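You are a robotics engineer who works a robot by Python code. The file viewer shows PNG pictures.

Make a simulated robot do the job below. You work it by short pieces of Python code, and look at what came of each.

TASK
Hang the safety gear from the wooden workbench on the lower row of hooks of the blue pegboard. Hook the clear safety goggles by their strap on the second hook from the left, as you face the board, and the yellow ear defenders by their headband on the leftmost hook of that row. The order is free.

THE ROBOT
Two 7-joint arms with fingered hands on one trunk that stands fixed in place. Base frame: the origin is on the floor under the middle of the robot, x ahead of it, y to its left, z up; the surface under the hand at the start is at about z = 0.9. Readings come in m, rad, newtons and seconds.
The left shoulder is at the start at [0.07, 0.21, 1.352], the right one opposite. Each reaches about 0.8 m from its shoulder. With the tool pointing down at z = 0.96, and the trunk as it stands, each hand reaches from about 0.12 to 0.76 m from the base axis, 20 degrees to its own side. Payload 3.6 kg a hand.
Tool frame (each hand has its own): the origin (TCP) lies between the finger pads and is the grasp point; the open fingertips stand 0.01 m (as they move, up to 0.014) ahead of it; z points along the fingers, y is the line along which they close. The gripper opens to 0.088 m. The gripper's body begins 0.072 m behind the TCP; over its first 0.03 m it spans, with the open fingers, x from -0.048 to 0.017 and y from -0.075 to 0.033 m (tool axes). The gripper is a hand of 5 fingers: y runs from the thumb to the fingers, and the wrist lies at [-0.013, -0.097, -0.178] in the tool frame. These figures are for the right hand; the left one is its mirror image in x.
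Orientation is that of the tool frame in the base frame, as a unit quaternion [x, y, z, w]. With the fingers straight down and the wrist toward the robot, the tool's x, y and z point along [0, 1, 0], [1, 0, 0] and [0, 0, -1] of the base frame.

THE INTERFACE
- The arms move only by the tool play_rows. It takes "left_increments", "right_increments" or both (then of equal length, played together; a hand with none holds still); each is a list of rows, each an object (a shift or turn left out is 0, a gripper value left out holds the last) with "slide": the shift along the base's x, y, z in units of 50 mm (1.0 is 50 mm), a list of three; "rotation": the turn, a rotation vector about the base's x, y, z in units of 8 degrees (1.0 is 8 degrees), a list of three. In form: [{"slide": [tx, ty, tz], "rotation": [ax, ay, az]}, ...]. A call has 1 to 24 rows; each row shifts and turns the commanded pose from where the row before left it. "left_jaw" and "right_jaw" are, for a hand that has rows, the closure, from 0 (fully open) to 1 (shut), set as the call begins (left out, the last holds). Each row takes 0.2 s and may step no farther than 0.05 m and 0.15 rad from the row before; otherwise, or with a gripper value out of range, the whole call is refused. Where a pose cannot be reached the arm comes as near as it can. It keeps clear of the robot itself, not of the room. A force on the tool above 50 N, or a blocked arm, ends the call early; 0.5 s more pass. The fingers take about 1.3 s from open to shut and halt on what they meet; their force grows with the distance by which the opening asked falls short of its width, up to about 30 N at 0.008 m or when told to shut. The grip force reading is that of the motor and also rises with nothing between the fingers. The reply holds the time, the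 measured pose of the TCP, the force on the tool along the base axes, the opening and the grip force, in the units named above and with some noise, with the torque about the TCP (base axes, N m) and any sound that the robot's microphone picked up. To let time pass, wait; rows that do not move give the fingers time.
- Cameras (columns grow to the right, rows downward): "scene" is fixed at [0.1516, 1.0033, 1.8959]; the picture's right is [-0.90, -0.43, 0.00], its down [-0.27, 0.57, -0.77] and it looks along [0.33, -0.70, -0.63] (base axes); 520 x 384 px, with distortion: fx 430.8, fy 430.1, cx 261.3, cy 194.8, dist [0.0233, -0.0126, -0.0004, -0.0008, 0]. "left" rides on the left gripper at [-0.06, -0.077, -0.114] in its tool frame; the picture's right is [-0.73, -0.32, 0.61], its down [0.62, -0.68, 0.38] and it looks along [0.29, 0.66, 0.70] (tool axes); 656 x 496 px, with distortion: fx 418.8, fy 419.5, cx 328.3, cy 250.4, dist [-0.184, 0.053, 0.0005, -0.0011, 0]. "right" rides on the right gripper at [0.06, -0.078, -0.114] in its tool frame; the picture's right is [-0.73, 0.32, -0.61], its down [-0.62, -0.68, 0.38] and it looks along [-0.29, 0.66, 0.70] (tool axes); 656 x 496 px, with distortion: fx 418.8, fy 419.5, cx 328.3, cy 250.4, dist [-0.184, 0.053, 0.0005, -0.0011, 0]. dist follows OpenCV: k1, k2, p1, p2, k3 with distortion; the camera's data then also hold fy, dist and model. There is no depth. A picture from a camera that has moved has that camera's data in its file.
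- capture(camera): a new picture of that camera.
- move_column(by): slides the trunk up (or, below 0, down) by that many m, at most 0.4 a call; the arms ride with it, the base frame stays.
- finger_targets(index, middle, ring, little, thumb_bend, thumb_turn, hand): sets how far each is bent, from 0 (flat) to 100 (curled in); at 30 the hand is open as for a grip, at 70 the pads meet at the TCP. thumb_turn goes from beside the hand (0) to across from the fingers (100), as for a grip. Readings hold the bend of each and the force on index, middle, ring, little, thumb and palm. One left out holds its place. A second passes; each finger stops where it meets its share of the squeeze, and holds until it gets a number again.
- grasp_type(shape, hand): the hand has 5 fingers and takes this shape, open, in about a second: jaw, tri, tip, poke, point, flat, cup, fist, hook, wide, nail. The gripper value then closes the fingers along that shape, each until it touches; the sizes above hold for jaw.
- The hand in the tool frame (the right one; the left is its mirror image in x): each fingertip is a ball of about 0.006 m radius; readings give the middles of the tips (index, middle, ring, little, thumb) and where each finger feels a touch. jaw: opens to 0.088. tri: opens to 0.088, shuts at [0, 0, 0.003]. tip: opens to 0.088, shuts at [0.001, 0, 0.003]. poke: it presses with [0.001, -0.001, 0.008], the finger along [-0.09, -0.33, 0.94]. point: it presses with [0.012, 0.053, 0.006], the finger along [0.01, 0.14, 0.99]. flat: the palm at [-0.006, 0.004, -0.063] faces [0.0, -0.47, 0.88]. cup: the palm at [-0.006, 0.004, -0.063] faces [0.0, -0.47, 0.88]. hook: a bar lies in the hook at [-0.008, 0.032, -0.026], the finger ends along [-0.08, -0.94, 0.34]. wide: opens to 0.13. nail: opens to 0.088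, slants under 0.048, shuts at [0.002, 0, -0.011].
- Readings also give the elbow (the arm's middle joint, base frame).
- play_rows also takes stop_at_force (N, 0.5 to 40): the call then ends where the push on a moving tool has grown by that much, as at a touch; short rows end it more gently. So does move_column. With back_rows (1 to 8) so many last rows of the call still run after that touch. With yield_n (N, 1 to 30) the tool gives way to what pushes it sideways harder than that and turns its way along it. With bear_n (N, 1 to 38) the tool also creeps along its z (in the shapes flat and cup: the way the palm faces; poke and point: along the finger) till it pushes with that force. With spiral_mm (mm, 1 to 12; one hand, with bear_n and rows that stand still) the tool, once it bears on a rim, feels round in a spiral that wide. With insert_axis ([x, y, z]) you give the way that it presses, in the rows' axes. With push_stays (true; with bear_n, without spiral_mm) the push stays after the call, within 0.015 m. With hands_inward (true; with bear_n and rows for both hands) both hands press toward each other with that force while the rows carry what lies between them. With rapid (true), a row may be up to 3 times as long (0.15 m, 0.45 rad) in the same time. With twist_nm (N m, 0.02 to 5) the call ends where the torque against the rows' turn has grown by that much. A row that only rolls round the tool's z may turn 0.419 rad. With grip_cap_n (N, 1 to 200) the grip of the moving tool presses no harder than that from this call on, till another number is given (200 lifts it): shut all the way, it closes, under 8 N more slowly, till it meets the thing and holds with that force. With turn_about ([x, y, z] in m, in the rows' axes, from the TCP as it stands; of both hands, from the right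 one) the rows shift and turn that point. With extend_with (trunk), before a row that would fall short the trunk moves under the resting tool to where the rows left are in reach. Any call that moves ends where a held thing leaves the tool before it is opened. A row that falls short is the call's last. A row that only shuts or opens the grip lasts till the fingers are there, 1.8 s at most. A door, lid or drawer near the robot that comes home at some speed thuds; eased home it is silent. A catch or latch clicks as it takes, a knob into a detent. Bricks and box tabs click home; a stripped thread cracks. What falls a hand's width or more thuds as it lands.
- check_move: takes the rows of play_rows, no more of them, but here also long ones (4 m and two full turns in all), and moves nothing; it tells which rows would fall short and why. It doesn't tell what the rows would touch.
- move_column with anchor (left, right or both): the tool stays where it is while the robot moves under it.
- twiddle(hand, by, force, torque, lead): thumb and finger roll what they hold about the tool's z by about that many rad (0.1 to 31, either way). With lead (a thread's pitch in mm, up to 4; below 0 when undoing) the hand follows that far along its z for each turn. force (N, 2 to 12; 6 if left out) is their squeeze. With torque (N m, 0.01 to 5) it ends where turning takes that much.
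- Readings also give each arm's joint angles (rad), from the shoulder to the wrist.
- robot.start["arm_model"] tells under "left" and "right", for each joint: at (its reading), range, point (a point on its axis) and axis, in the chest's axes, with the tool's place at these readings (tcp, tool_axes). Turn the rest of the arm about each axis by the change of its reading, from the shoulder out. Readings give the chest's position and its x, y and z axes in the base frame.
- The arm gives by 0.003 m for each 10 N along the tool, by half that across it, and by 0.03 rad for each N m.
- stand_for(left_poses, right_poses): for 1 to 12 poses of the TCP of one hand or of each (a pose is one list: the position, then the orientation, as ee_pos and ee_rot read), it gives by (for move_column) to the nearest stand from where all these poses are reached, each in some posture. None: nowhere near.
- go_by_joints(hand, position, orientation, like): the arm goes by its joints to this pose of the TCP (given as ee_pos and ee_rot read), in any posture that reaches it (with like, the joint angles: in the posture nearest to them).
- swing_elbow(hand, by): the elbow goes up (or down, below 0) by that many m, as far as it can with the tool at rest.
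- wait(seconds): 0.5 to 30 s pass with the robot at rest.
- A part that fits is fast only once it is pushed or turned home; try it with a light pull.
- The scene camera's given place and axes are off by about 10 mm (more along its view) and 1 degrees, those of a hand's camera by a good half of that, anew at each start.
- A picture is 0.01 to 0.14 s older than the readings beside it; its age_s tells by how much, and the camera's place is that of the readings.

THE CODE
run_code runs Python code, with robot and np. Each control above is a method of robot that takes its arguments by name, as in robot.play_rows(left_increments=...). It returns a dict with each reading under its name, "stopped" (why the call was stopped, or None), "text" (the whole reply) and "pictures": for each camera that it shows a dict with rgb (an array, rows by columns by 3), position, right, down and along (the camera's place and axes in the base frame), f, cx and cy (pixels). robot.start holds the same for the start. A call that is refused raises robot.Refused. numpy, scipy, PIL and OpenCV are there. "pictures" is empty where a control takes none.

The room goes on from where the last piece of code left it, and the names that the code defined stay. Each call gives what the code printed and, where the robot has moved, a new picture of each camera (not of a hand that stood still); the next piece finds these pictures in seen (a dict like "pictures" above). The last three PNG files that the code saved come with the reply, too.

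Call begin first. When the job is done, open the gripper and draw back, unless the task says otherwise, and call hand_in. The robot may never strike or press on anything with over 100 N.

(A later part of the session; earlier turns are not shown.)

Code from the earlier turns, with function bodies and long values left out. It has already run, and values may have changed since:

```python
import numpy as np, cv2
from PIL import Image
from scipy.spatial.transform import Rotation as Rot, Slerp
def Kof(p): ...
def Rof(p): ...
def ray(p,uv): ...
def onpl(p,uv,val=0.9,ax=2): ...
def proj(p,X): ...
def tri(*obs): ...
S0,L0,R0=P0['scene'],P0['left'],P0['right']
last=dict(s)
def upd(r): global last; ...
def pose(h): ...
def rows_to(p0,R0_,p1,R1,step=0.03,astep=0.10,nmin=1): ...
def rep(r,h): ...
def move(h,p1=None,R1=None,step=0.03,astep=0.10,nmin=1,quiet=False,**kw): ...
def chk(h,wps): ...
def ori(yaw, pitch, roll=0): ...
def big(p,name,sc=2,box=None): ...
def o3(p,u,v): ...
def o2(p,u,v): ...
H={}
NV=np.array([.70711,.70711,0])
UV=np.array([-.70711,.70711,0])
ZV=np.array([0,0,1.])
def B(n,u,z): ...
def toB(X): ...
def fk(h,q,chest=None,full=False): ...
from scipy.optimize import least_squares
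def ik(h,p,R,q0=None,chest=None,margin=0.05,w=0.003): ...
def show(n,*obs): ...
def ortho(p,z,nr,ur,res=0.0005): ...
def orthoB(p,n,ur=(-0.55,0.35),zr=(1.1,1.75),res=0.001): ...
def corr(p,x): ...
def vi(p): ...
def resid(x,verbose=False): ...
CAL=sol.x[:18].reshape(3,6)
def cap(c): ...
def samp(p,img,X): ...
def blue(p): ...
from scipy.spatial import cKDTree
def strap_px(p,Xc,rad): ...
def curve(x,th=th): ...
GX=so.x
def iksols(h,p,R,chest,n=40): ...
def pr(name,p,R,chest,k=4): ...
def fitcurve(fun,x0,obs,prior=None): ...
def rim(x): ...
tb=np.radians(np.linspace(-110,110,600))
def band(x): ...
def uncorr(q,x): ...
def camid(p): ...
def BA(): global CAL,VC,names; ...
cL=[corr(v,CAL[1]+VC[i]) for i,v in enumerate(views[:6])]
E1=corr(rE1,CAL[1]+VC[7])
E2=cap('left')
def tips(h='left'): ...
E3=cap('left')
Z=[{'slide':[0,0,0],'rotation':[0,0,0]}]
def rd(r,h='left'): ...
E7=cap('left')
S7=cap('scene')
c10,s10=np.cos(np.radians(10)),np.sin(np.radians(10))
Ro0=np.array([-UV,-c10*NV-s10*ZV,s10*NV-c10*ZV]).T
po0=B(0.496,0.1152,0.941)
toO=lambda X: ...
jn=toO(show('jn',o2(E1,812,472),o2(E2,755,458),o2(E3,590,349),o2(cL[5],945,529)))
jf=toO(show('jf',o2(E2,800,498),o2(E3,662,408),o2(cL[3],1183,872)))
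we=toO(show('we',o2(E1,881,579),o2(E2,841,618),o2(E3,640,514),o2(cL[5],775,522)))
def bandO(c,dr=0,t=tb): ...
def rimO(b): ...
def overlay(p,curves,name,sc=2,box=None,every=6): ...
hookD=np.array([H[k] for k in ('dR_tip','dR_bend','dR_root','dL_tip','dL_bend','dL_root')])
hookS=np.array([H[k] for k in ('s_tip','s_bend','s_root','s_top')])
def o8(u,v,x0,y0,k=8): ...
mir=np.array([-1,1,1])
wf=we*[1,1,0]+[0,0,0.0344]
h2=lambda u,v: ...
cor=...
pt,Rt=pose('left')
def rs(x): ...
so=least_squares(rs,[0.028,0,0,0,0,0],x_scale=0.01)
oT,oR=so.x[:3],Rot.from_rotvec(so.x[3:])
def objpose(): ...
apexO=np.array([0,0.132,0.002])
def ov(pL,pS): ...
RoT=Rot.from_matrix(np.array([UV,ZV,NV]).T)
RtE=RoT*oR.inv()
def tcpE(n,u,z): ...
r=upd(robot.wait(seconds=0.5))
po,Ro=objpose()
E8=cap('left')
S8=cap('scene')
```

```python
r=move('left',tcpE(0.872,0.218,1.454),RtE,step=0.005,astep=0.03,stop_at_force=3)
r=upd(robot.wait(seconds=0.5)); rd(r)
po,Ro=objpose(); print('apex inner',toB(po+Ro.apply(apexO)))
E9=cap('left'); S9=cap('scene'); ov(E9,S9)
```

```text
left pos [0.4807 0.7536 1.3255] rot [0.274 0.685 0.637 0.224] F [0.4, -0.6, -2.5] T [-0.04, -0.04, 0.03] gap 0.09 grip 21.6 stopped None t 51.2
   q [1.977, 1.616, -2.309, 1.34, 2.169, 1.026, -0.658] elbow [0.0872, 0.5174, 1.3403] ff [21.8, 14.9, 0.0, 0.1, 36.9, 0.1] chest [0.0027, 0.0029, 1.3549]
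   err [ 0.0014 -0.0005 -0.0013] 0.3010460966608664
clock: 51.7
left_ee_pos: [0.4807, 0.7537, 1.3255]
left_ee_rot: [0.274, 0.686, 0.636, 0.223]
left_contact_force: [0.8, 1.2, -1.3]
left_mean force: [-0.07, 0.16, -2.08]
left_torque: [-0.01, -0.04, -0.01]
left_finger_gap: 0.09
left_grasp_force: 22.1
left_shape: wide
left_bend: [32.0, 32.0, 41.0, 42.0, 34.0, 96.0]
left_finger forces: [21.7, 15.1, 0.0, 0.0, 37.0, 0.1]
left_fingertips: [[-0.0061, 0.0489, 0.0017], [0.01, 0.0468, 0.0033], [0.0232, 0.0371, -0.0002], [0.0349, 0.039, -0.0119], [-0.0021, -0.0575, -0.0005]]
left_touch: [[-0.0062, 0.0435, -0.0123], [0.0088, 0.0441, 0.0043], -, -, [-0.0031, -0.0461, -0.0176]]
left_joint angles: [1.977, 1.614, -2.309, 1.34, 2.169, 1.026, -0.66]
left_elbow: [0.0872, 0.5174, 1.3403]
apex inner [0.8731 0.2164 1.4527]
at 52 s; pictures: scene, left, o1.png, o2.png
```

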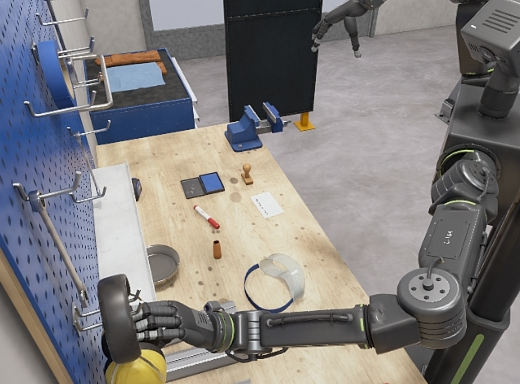

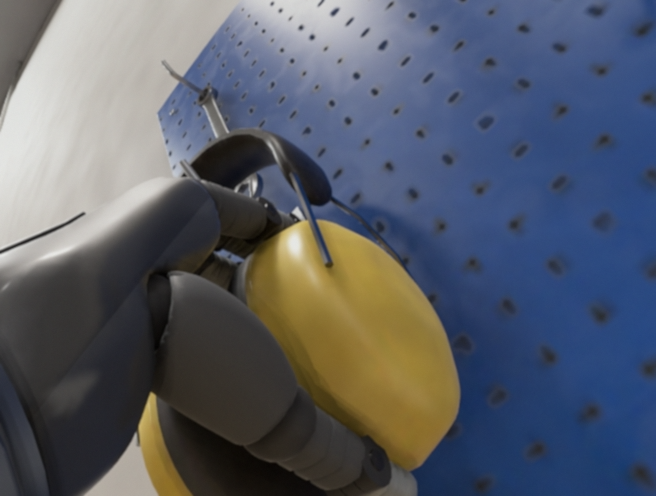

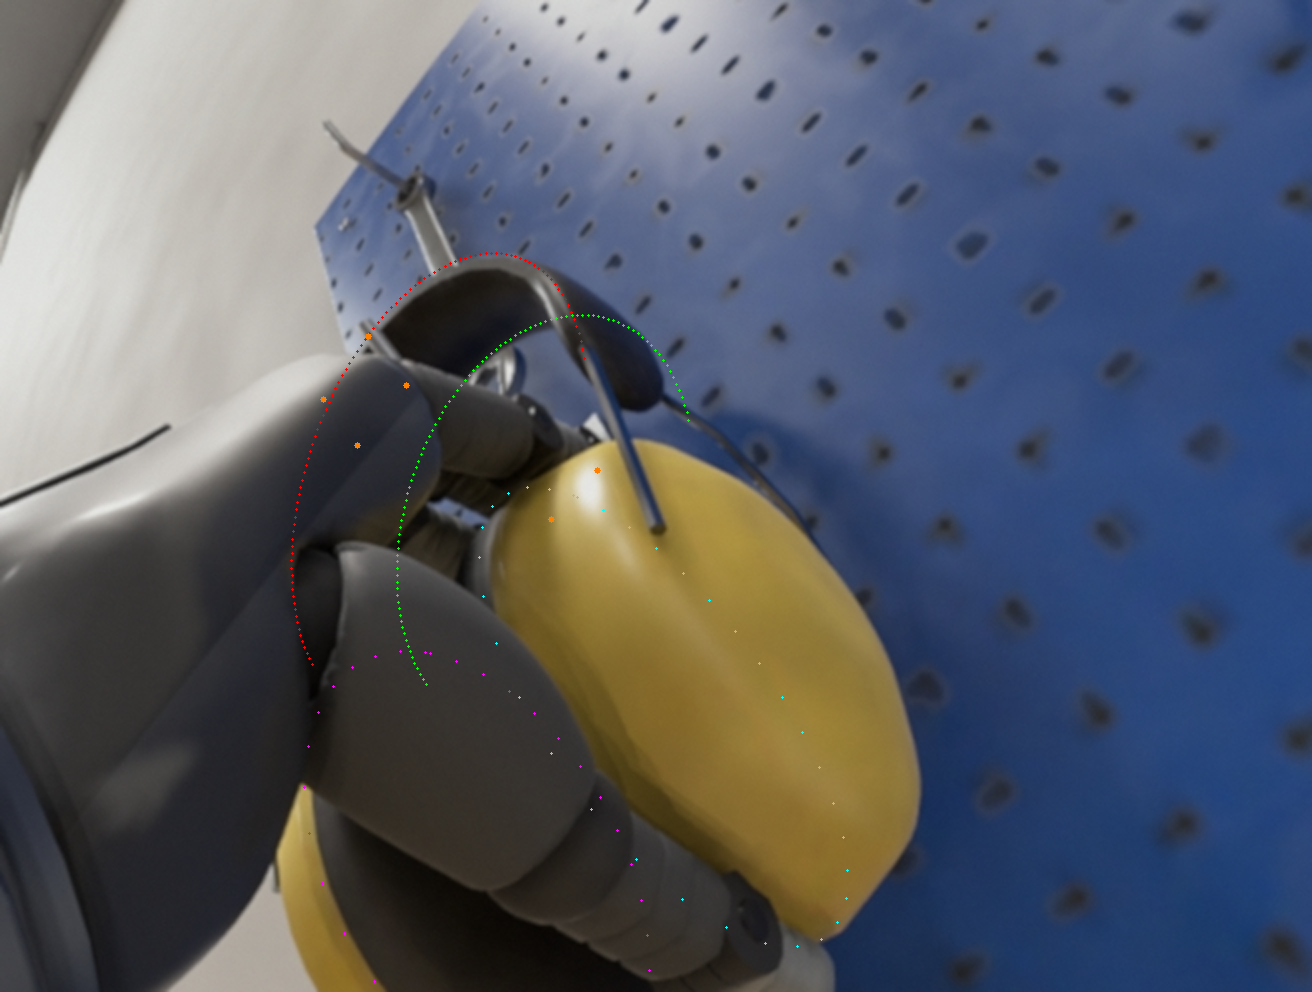

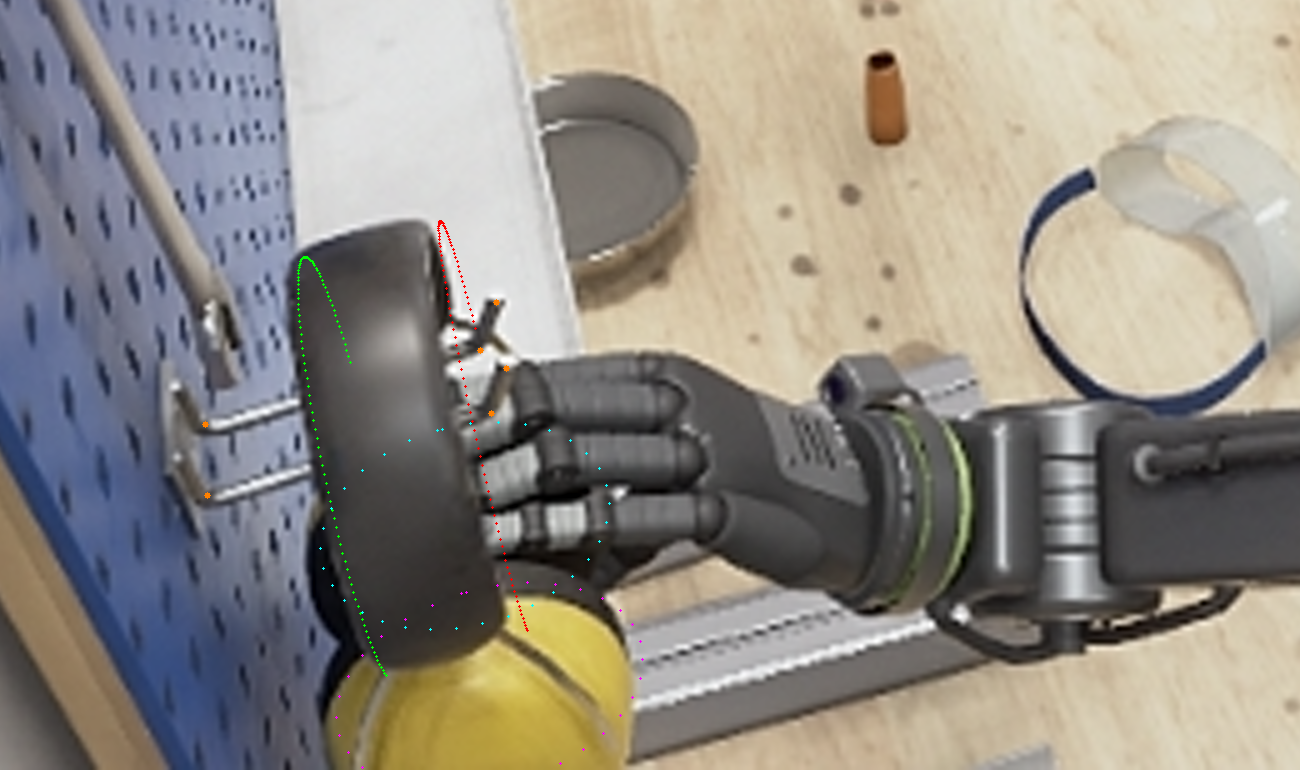

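```python
r=move('left',tcpE(0.873,0.218,1.432),RtE,step=0.004,astep=0.03,stop_at_force=2.5)
def st(sec=0.8):
    r=upd(robot.wait(seconds=sec)); po,Ro=objpose(); print('apex',toB(po+Ro.apply(apexO)),'meanF',toB(np.array(r['left_mean force'])),'T',r['left_torque'],'ff',r['left_finger forces']); return r
r=st()
for i in range(10):
    if r['left_mean force'][2]>-0.9: break
    upd(robot.play_rows(left_increments=[{'slide':[0,0,-0.0015/0.05]}])); r=st(0.6)
E9=cap('left'); S9=cap('scene'); ov(E9,S9)
```

```text
left pos [0.4792 0.7563 1.3055] rot [0.274 0.683 0.637 0.23 ] F [-1.2, 0.1, -1.2] T [-0.07, -0.05, 0.03] gap 0.09 grip 21.6 stopped None t 53.3
   q [1.916, 1.573, -2.356, 1.293, 2.18, 1.1, -0.567] elbow [0.0978, 0.5166, 1.3431] ff [21.7, 15.1, 0.0, 0.0, 36.7, 0.1] chest [0.0027, 0.0029, 1.3549]
   err [-0.0008  0.0015  0.0007] 0.46750649340291
apex [0.8729 0.22   1.4326] meanF [-0.198   0.0283 -1.74  ] T [-0.02, -0.03, 0.04] ff [21.7, 15.0, 0.1, 0.1, 36.8, 0.0]
apex [0.8728 0.2196 1.4308] meanF [ 0.1485 -0.4738 -1.75  ] T [-0.04, -0.05, -0.01] ff [21.7, 14.9, 0.0, 0.0, 36.9, 0.1]
apex [0.872  0.2207 1.4302] meanF [ 0.1556 -0.1556 -2.43  ] T [-0.05, -0.04, -0.02] ff [21.8, 16.3, 0.0, 0.0, 37.5, 0.1]
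apex [0.8733 0.2186 1.4292] meanF [-0.1697  0.2828 -2.28  ] T [-0.07, -0.05, 0.01] ff [21.7, 16.3, 0.1, 0.0, 37.6, 0.0]
apex [0.8723 0.2194 1.4263] meanF [-0.1061 -0.0354 -2.67  ] T [-0.04, -0.05, 0.02] ff [21.8, 16.4, 0.1, 0.0, 37.6, 0.1]
apex [0.8725 0.2192 1.4253] meanF [ 0.0495 -0.3182 -1.63  ] T [-0.02, 0.01, 0.0] ff [21.8, 16.2, 0.0, 0.1, 37.1, 0.1]
apex [0.8725 0.2186 1.4249] meanF [-0.2192 -0.5869 -0.53  ] T [0.01, -0.01, -0.01] ff [22.4, 16.2, 0.0, 0.1, 36.1, 0.0]
at 61 s; pictures: scene, left, o1.png, o2.png
```

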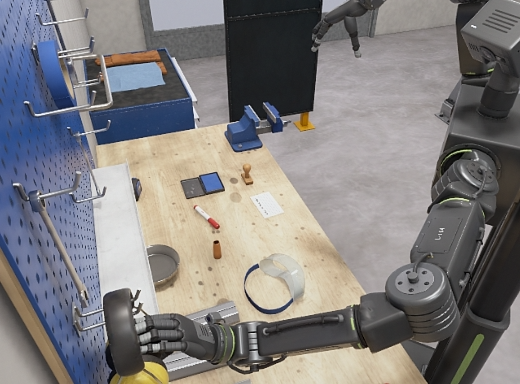

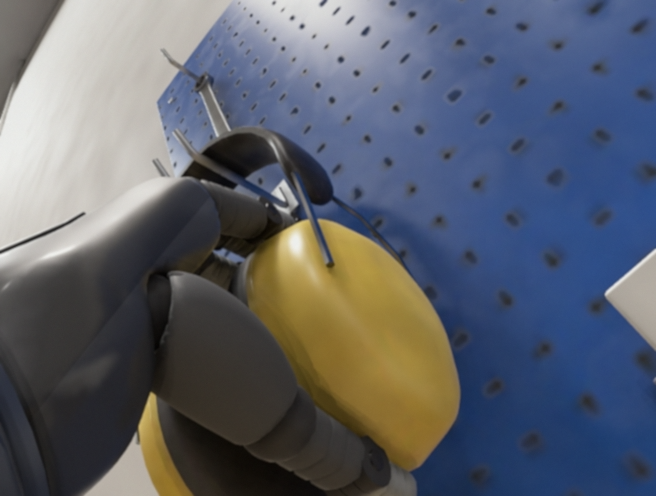

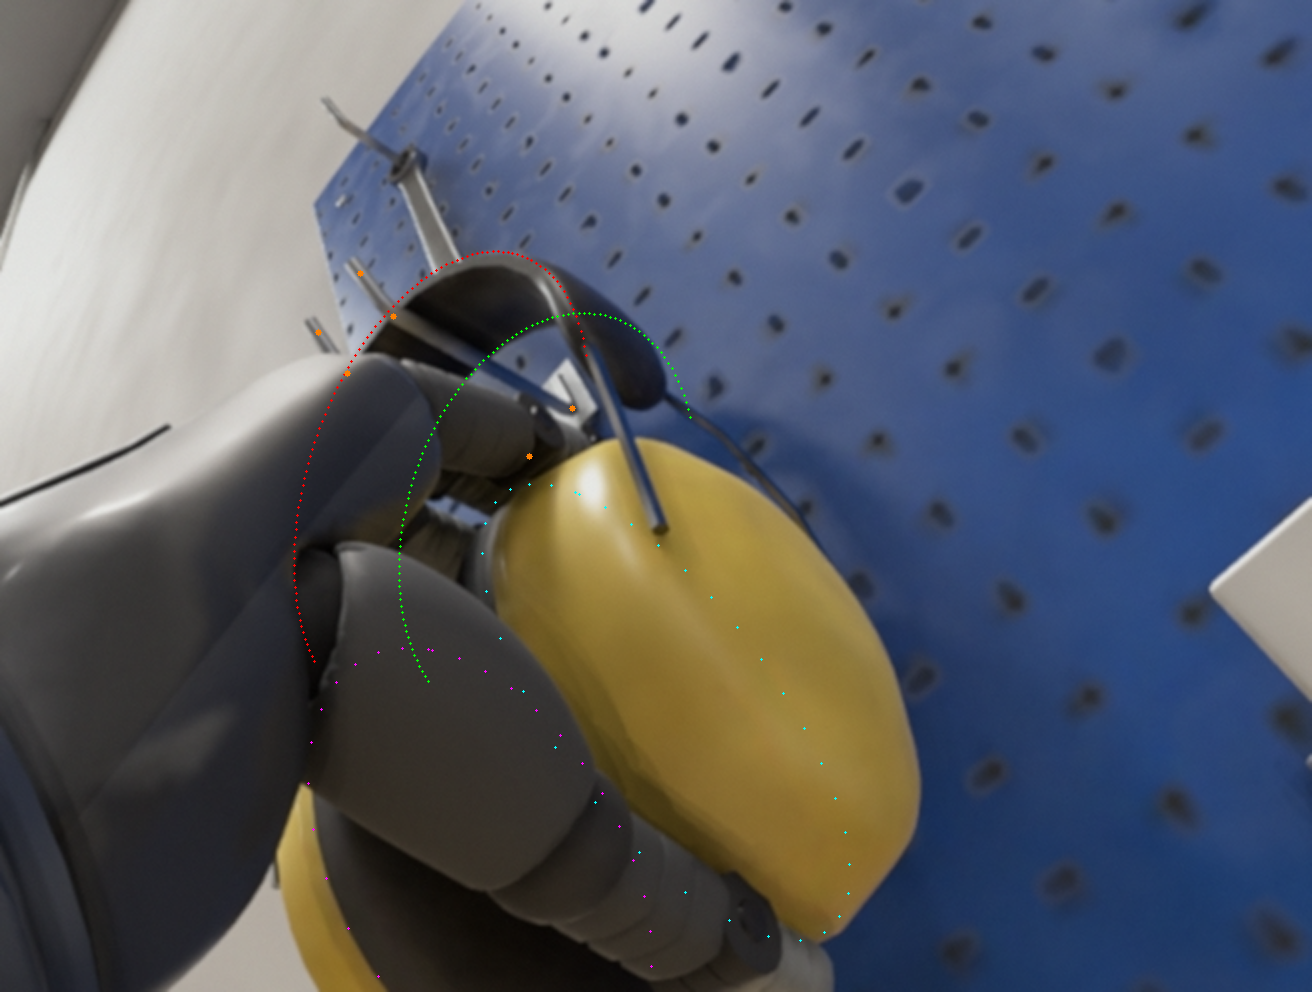

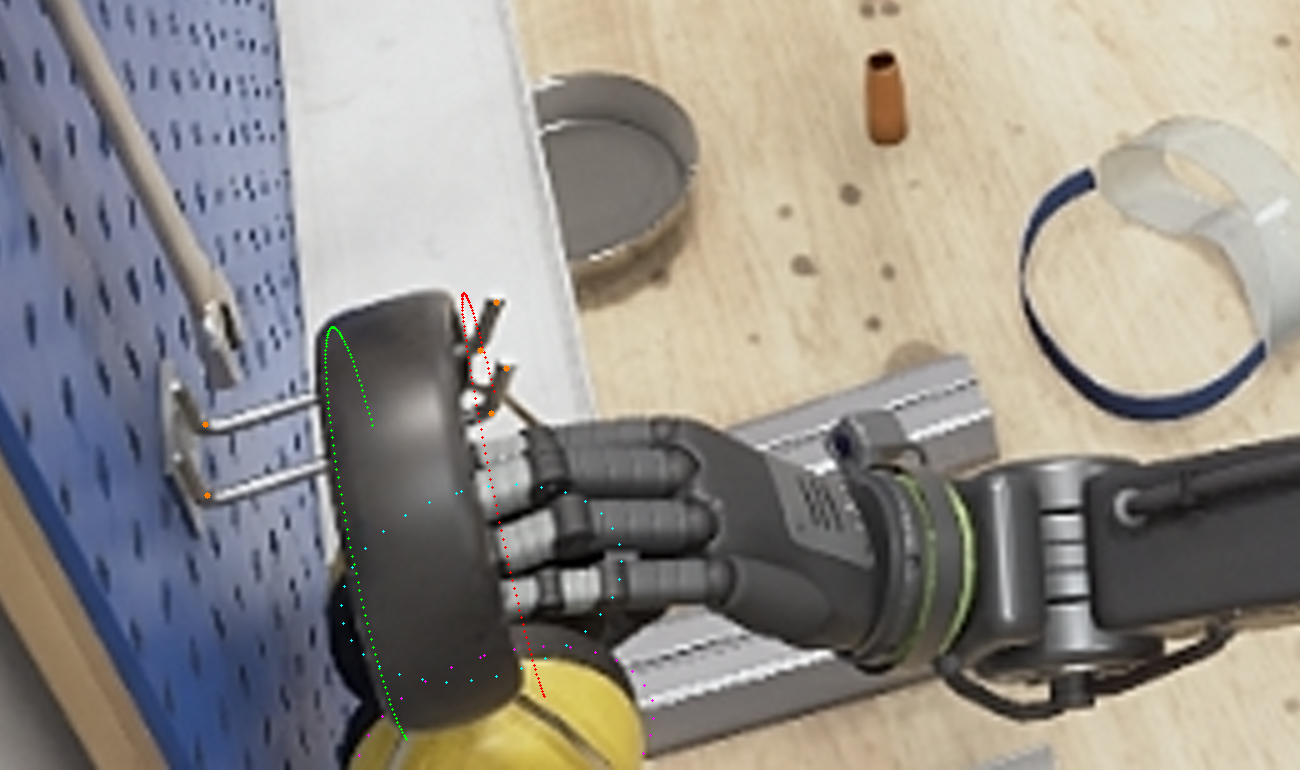

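```python
r=upd(robot.play_rows(left_increments=Z*4,left_jaw=0.2)); rep(r,'left')
r=upd(robot.play_rows(left_increments=Z*4,left_jaw=0.0)); rep(r,'left')
r=upd(robot.wait(seconds=1.0)); rd(r)
big(cap('scene'),'S.png',5,(40,230,300,384))
```

```text
left pos [0.4792 0.7564 1.2962] rot [0.275 0.683 0.637 0.228] F [-0.4, 0.5, 0.2] T [0.01, -0.05, -0.04] gap 0.1032 grip 0.0 stopped None t 63.3
   q [1.887, 1.553, -2.372, 1.276, 2.192, 1.131, -0.539] elbow [0.1002, 0.5185, 1.3417] ff [0.0, 0.0, 0.0, 0.1, 0.0, 0.0] chest [0.0023, 0.0023, 1.3549]
left pos [0.4792 0.7565 1.2961] rot [0.274 0.683 0.637 0.228] F [-0.4, -0.6, 0.4] T [0.03, 0.02, -0.02] gap 0.13 grip 0.0 stopped None t 64.7
   q [1.887, 1.553, -2.372, 1.276, 2.192, 1.131, -0.539] elbow [0.1002, 0.5185, 1.3417] ff [0.0, 0.0, 0.0, 0.0, 0.0, 0.0] chest [0.0023, 0.0024, 1.3549]
clock: 65.7
left_ee_pos: [0.4792, 0.7566, 1.2961]
left_ee_rot: [0.274, 0.683, 0.637, 0.228]
left_contact_force: [-0.3, 0.1, 0.5]
left_mean force: [-0.04, -0.04, -0.2]
left_torque: [-0.01, 0.01, -0.03]
left_finger_gap: 0.13
left_grasp_force: 0.1
left_shape: wide
left_bend: [13.0, 15.0, 12.0, 0.0, 0.0, 100.0]
left_finger forces: [0.0, 0.0, 0.1, 0.1, 0.0, 0.0]
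left_fingertips: [[-0.0047, 0.0703, -0.0121], [0.0081, 0.0718, -0.0118], [0.0227, 0.071, -0.0151], [0.0385, 0.066, -0.0325], [0.0003, -0.0714, -0.013]]
left_joint angles: [1.887, 1.553, -2.372, 1.276, 2.192, 1.131, -0.539]
left_elbow: [0.1002, 0.5185, 1.3417]
at 66 s; pictures: scene, left, S.png
```

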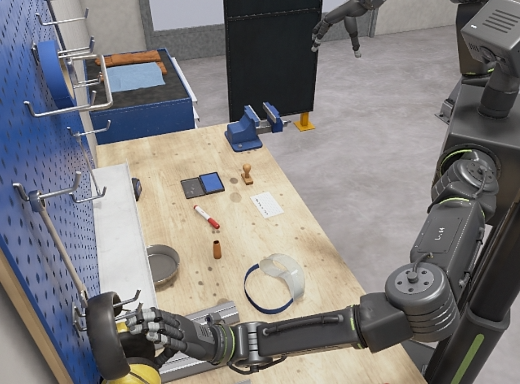

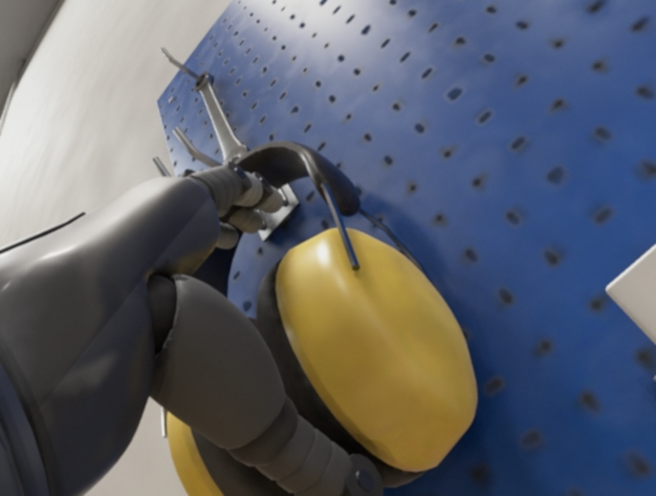

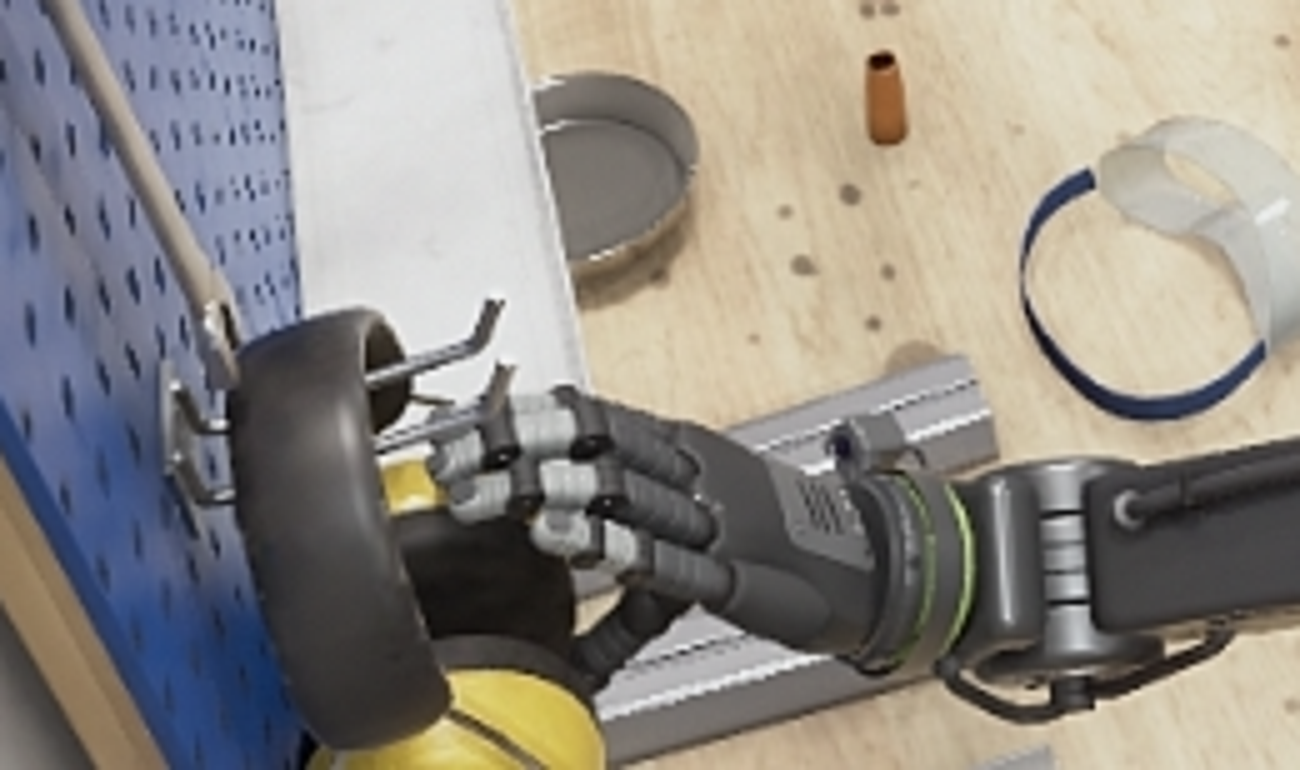

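```python
p,R=pose('left')
r=move('left',p-0.06*NV,R,step=0.006,stop_at_force=3)
r=move('left',p-0.15*NV,R,step=0.02)
r=move('left',B(0.66,0.17,1.33),ori(52,45),step=0.02,astep=0.08)
E10=cap('left'); big(E10,'E10.png'); big(cap('scene'),'S.png',5,(0,150,260,384))
```

```text
left pos [0.4343 0.7122 1.2969] rot [0.274 0.684 0.637 0.227] F [0.4, -0.3, 0.3] T [-0.02, 0.01, -0.01] gap 0.13 grip 0.0 stopped None t 68.6
   q [1.794, 1.766, -2.199, 1.599, 2.124, 1.166, -0.719] elbow [0.0384, 0.5164, 1.3333] ff [0.0, 0.0, 0.1, 0.1, 0.1, 0.1] chest [0.0015, 0.004, 1.3589]
   err [-0.0025 -0.002   0.0008] 0.15341676638713656
left pos [0.3731 0.65   1.2974] rot [0.275 0.683 0.637 0.229] F [0.0, -0.6, -1.0] T [0.0, 0.0, 0.03] gap 0.13 grip 0.1 stopped None t 70.1
   q [1.735, 2.016, -2.119, 1.977, 2.075, 1.204, -0.895] elbow [-0.036, 0.5004, 1.3177] ff [0.1, 0.0, 0.0, 0.1, 0.1, 0.1] chest [0.0004, 0.0032, 1.3523]
   err [-0.     -0.0005  0.0013] 0.15147161693780714
left pos [0.3579 0.6108 1.3164] rot [0.297 0.814 0.47  0.168] F [0.5, 0.3, -0.1] T [0.0, 0.02, 0.01] gap 0.13 grip 0.2 stopped None t 72.0
   q [1.215, 2.152, -1.464, 2.323, 2.873, 1.119, -1.208] elbow [-0.063, 0.4825, 1.4038] ff [0.1, 0.0, 0.0, 0.0, 0.1, 0.0] chest [0.0021, 0.003, 1.3489]
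   err [ 0.0114  0.0239 -0.0136] 15.015175178195754
at 72 s; pictures: scene, left, E10.png, S.png
```

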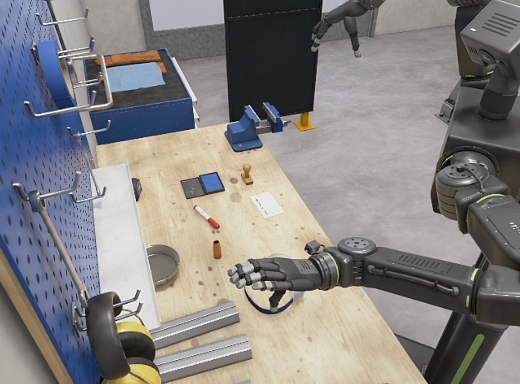

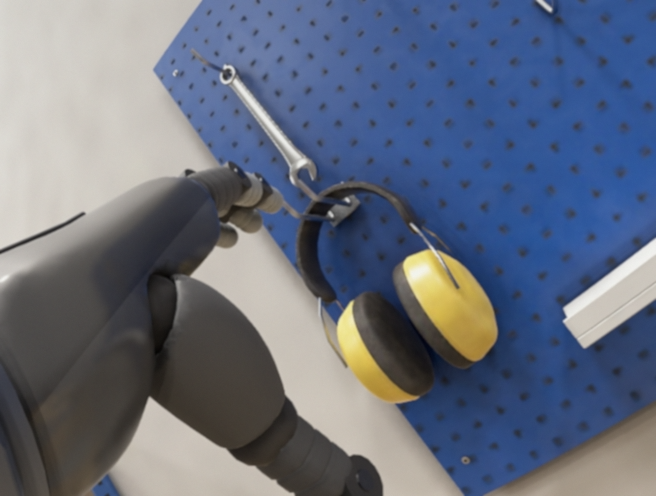

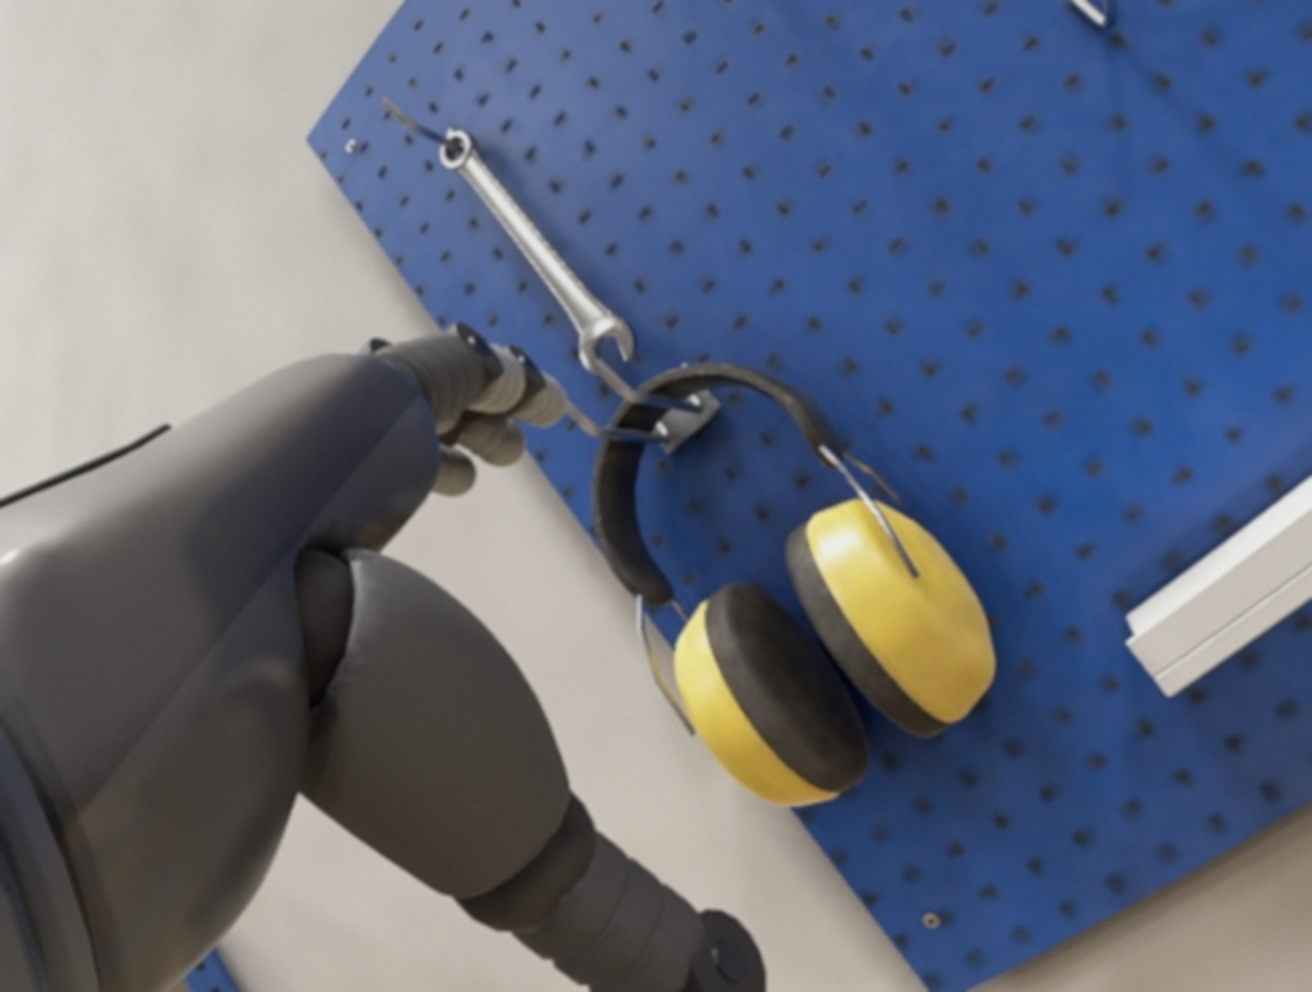

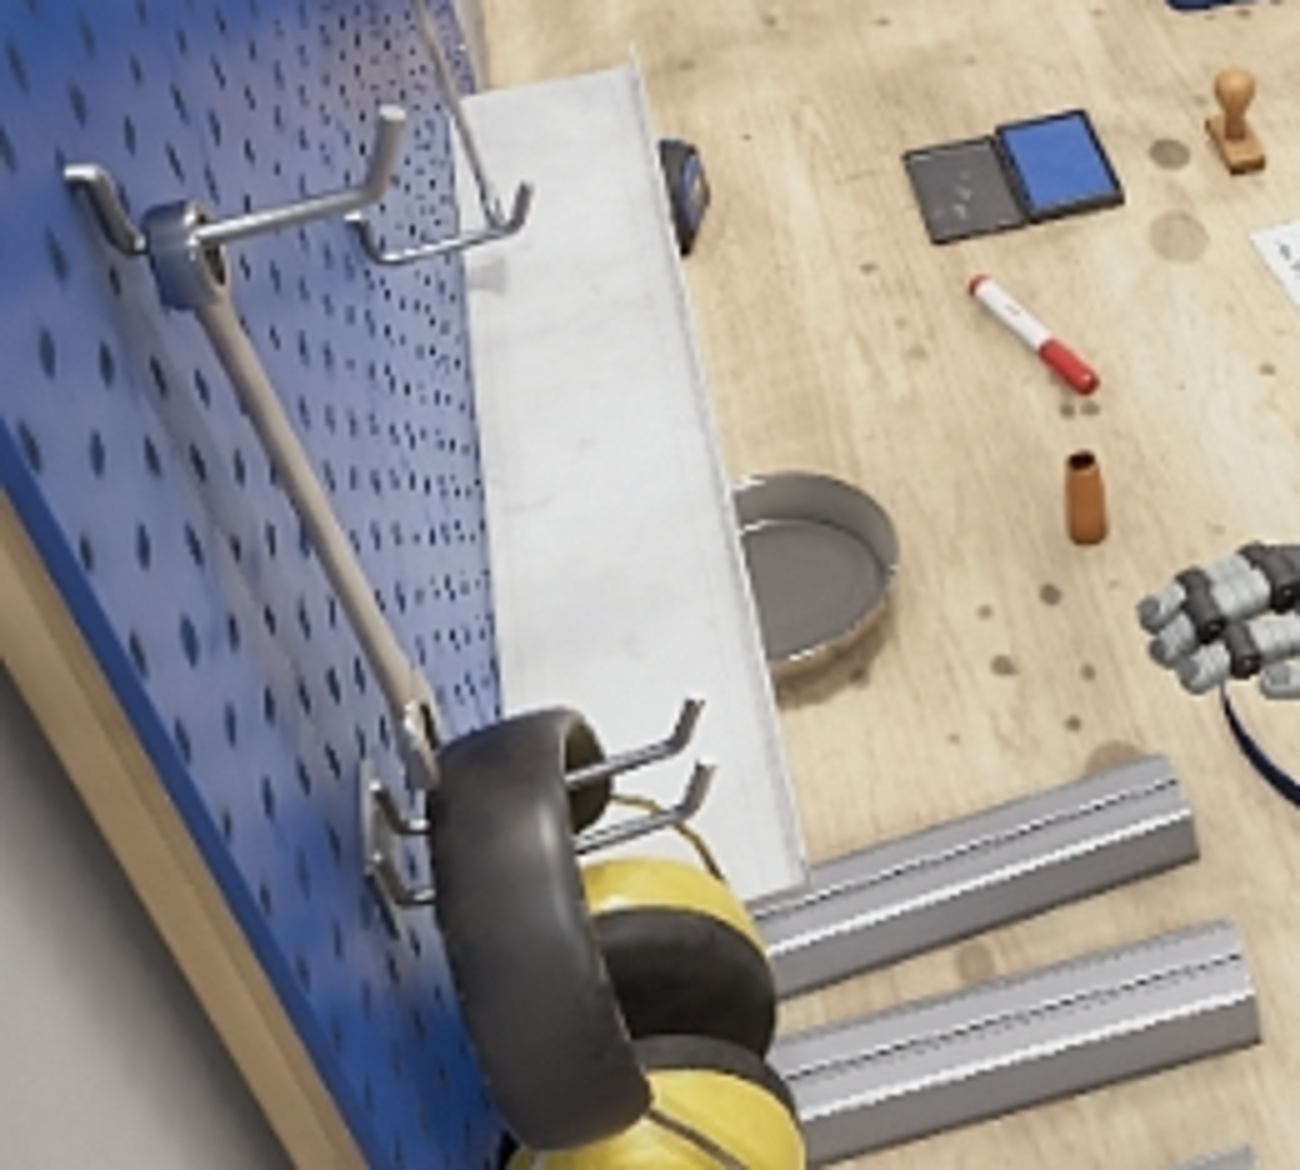

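```python
print(r['text'][:300])
cS0=corr(S0,CAL[0])
vs=[(cS0,5),(cL[0],6),(cL[3],12),(cL[4],14),(cL[5],14)]
PX=[strap_px(p,curve(GX),rr) for p,rr in vs]
def rs(x):
    C=curve(x); out=[]
    for (p,_),P in zip(vs,PX):
        if len(P)==0: continue
        uv=proj(p,C); d,i=cKDTree(uv).query(P); i=np.clip(i,1,len(uv)-2); t=uv[i+1]-uv[i-1]; t/=np.linalg.norm(t,axis=1)[:,None]
        e=(P-uv[i]); out.append((e[:,0]*t[:,1]-e[:,1]*t[:,0])/np.sqrt(len(P)))
    out.append([(x[3]-0.31)*20,x[5]*20])
    return np.concatenate(out)
so=least_squares(rs,GX,x_scale=[.01,.01,.01,.1,.1,.1,.01,.01,.01]); print(so.x); GX=so.x
print(toB(curve(GX,np.radians(np.arange(-110,111,55.)))))
gL=show('sLt',o2(cL[3],1112,320),o2(cL[4],798,466),(cS0,(235+461/8-.5,240+466/8-.5)))
gR=show('sRt',o2(cL[3],1017,20),o2(cL[4],683,144),(cS0,(235+182/8-.5,240+187/8-.5)))
for ch in (1.35,1.40):
    for pit in (-10,-18):
        pr(f'grasp {ch} {pit}',B(0.458,-0.146,0.937),ori(62,pit),ch,5)
        pr(f'  pre {ch} {pit}',B(0.47,-0.14,1.07),ori(62,pit),ch,3)
```

```text
clock: 72.0
left_ee_pos: [0.3579, 0.6108, 1.3164]
left_ee_rot: [0.297, 0.814, 0.47, 0.168]
left_contact_force: [0.5, 0.3, -0.1]
left_torque: [0.0, 0.02, 0.01]
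left_finger_gap: 0.13
left_grasp_force: 0.2
left_shape: wide
left_bend: [13.0, 15.0, 12.0, 0.0, 0.0, 100.0]
left_finger forces: [0.1, 0.0, 0.
[ 0.53   -0.1225  0.9303  0.2984 -0.3126 -0.005   0.071   0.0694 -0.011 ]
[[ 0.5256 -0.2005  0.9391]
 [ 0.5887 -0.1673  0.9172]
 [ 0.5873 -0.1049  0.9115]
 [ 0.5534 -0.0526  0.9166]
 [ 0.4826 -0.0606  0.9384]]
sLt [0.3836 0.3066 0.9437] B [ 0.488  -0.0544  0.9437] res [1.1483 0.9357 0.5933]
sRt [0.5213 0.2343 0.9435] B [ 0.5343 -0.2029  0.9435] res [1.1006 0.847  0.8202]
grasp 1.35 -10 19
   0.14 [ 1.54  0.66 -2.32  1.93 -2.22  1.28 -0.5 ] [0.33 0.38 1.32]
   0.12 [ 1.52  0.67 -2.3   1.93  0.92 -1.29  2.63] [0.32 0.38 1.32]
   0.08 [ 1.65  0.55 -2.49  1.93  0.99 -1.15  2.73] [0.34 0.36 1.35]
   0.07 [ 1.46  0.71 -2.2   1.93 -2.26  1.34 -0.56] [0.31 0.39 1.31]
   0.05 [ 1.43  0.72 -2.17  1.93  0.87 -1.36  2.57] [0.31 0.39 1.3 ]
  pre 1.35 -10 21
   0.10 [ 2.04  0.7  -2.47  2.16 -1.9   1.27 -0.61] [0.3  0.39 1.44]
   0.07 [-1.08  2.45  0.65  2.16 -1.89  1.25 -0.6 ] [0.3  0.39 1.45]
   0.07 [ 2.06  0.68 -2.5   2.16 -1.89  1.24 -0.6 ] [0.3  0.39 1.45]
grasp 1.35 -18 18
   0.20 [ 1.47  0.78 -2.18  1.91 -2.17  1.21 -0.68] [0.3  0.41 1.31]
   0.08 [ 1.68  0.62 -2.49  1.91  1.07 -1.01  2.6 ] [0.33 0.37 1.36]
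   0.07 [ 1.27  0.85 -1.92  1.91  0.9  -1.34  2.37] [0.28 0.42 1.28]
   0.05 [ 1.24  0.86 -1.88  1.91  0.88 -1.36  2.35] [0.28 0.42 1.27]
   0.05 [ 1.23  0.86 -1.87  1.91  0.88 -1.36  2.35] [0.28 0.42 1.27]
  pre 1.35 -18 29
   0.16 [ 1.98  0.84 -2.36  2.12  1.3  -1.25  2.37] [0.28 0.42 1.42]
   0.09 [ 1.9   0.89 -2.26  2.12 -1.88  1.32 -0.79] [0.28 0.43 1.4 ]
   0.07 [-1.08  2.36  0.67  2.12  1.33 -1.17  2.39] [0.28 0.41 1.44]
grasp 1.4 -10 15
   0.18 [ 1.45  0.56 -2.39  1.8  -2.26  1.17 -0.44] [0.34 0.36 1.35]
   0.18 [ 1.38  0.62 -2.27  1.8   0.84 -1.24  2.64] [0.32 0.37 1.33]
   0.10 [ 1.27  0.69 -2.12  1.8  -2.36  1.32 -0.58] [0.31 0.38 1.31]
   0.09 [ 1.27  0.69 -2.11  1.8   0.78 -1.32  2.55] [0.31 0.39 1.31]
   0.05 [ 1.53  0.48 -2.52  1.8  -2.21  1.08 -0.37] [0.35 0.34 1.37]
  pre 1.4 -10 13
   0.05 [ 1.76  0.78 -2.3   2.1  -2.08  1.36 -0.61] [0.3  0.41 1.43]
   0.05 [ 1.76  0.77 -2.3   2.1   1.06 -1.36  2.53] [0.3  0.41 1.43]
   0.05 [ 1.92  0.64 -2.52  2.1  -2.    1.2  -0.52] [0.32 0.38 1.47]
grasp 1.4 -18 13
   0.30 [ 1.38  0.7  -2.23  1.78  0.92 -1.11  2.51] [0.31 0.39 1.33]
   0.06 [ 0.97  0.82 -1.68  1.78 -2.4   1.36 -0.87] [0.26 0.41 1.27]
   0.05 [ 0.96  0.82 -1.66  1.78  0.74 -1.36  2.26] [0.26 0.41 1.27]
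   0.05 [ 1.55  0.55 -2.52  1.78 -2.13  0.93 -0.49] [0.34 0.36 1.37]
   0.05 [ 0.96  0.82 -1.65  1.78  0.74 -1.36  2.26] [0.26 0.41 1.27]
  pre 1.4 -18 19
   0.20 [ 1.82  0.82 -2.34  2.06  1.17 -1.21  2.42] [0.29 0.42 1.44]
   0.19 [ 1.81  0.83 -2.33  2.06  1.17 -1.22  2.42] [0.29 0.42 1.43]
   0.18 [ 1.85  0.8  -2.39  2.06 -1.95  1.18 -0.71] [0.3  0.42 1.44]
at 72 s; pictures: none, as the robot has not moved
```

```python
def simj(qa,qb,ch=None):
    for t in np.linspace(0,1,7):
        p,R,pts=fk('left',np.array(qa)*(1-t)+np.array(qb)*t,ch,True); print('  tcp',toB(p).round(2),'wrist',toB(pts[5]).round(2),'elb',toB(pts[3]).round(2))
q_now=last['left_joint angles']
pM,RM=B(0.56,0.09,1.20),ori(10,0)
qM=ik('left',pM,RM,[0.9,1.9,-1.1,2.2,1.5,-0.7,0.5]); print(qM)
simj(q_now,qM[0])
pP,RP=B(0.47,-0.13,1.08),ori(62,-18)
qP=ik('left',pP,RP,[1.82,0.82,-2.34,2.06,1.17,-1.21,2.42],1.40); print(qP)
simj(qM[0],qP[0],1.40)
print('right',toB(pose('right')[0]),toB(fk('right',last['right_joint angles'],None,True)[2]))
```

```text
(array([ 0.9604,  2.1806, -1.1123,  2.3096,  1.4609, -0.7149,  0.535 ]), np.float64(1.2200422769436299e-05), np.float64(3.247883901979151e-05))
  tcp [0.68 0.18 1.32] wrist [0.48 0.17 1.32] elb [0.3  0.39 1.4 ]
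  tcp [0.67 0.1  1.34] wrist [0.48 0.17 1.33] elb [0.3  0.38 1.41]
  tcp [0.64 0.04 1.34] wrist [0.48 0.17 1.34] elb [0.3  0.38 1.42]
  tcp [0.6  0.01 1.31] wrist [0.49 0.17 1.35] elb [0.3  0.38 1.43]
  tcp [0.57 0.01 1.26] wrist [0.49 0.16 1.36] elb [0.3  0.38 1.43]
  tcp [0.56 0.04 1.22] wrist [0.49 0.16 1.37] elb [0.3  0.38 1.44]
  tcp [0.56 0.09 1.2 ] wrist [0.49 0.16 1.38] elb [0.3  0.37 1.45]
(array([ 1.8519,  0.8631, -2.351 ,  2.1041,  1.1753, -1.228 ,  2.4076]), np.float64(3.4680835787047236e-06), np.float64(3.999469863097804e-06))
  tcp [0.56 0.09 1.25] wrist [0.49 0.16 1.43] elb [0.3  0.37 1.5 ]
  tcp [0.54 0.04 1.2 ] wrist [0.5  0.12 1.38] elb [0.35 0.36 1.45]
  tcp [ 0.51 -0.02  1.15] wrist [0.5  0.07 1.34] elb [0.4  0.33 1.41]
  tcp [ 0.48 -0.07  1.12] wrist [0.49 0.01 1.31] elb [0.44 0.28 1.39]
  tcp [ 0.45 -0.11  1.1 ] wrist [ 0.47 -0.05  1.29] elb [0.48 0.23 1.39]
  tcp [ 0.45 -0.12  1.08] wrist [ 0.45 -0.1   1.28] elb [0.5  0.16 1.41]
  tcp [ 0.47 -0.13  1.08] wrist [ 0.43 -0.13  1.28] elb [0.5  0.1  1.44]
right [ 0.3348 -0.2402  1.5341] [[-0.0499 -0.15    1.3489]
 [-0.0979 -0.198   1.3488]
 [-0.0821 -0.2197  1.4368]
 [-0.0182 -0.2596  1.64  ]
 [ 0.0679 -0.241   1.6821]
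 [ 0.2543 -0.1817  1.7131]
 [ 0.2777 -0.205   1.6691]]
at 72 s; pictures: none, as the robot has not moved
```

```python
r=upd(robot.go_by_joints(hand='left',position=list(map(float,pM)),orientation=list(map(float,RM.as_quat())),like=list(map(float,qM[0])))); rep(r,'left')
r=upd(robot.grasp_type(shape='jaw',hand='left'))
r=upd(robot.move_column(by=0.045)); rep(r,'left')
r=upd(robot.go_by_joints(hand='left',position=list(map(float,pP)),orientation=list(map(float,RP.as_quat())),like=list(map(float,qP[0])))); rep(r,'left')
G1=cap('left'); big(G1,'G1.png')
```

```text
left pos [0.3328 0.4593 1.2004] rot [ 0.642  0.767 -0.002  0.   ] F [0.2, -1.0, 1.0] T [-0.01, 0.0, 0.01] gap 0.13 grip 0.0 stopped None t 74.3
   q [0.922, 2.192, -1.098, 2.316, 1.45, -0.686, 0.557] elbow [-0.0483, 0.4753, 1.4596] ff [0.0, 0.0, 0.1, 0.0, 0.0, 0.0] chest [0.0017, 0.0025, 1.3524]
left pos [0.3317 0.4581 1.2437] rot [ 0.642  0.766 -0.001 -0.001] F [-1.1, 0.2, 0.4] T [-0.02, -0.03, -0.01] gap 0.0878 grip 0.1 stopped None t 76.5
   q [0.934, 2.189, -1.1, 2.318, 1.452, -0.698, 0.552] elbow [-0.0484, 0.4734, 1.5036] ff [0.0, 0.1, 0.0, 0.0, 0.0, 0.1] chest [0.0008, 0.0022, 1.3958]
left pos [0.4248 0.2403 1.0806] rot [ 0.237  0.958 -0.154 -0.036] F [-0.3, -0.1, -0.4] T [0.0, -0.04, 0.0] gap 0.0878 grip 0.0 stopped None t 78.9
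   q [1.862, 0.88, -2.332, 2.126, 1.183, -1.253, 2.407] elbow [0.2758, 0.4325, 1.436] ff [0.0, 0.1, 0.0, 0.0, 0.0, 0.0] chest [0.0034, 0.002, 1.394]
at 79 s; pictures: scene, right, left, G1.png
```

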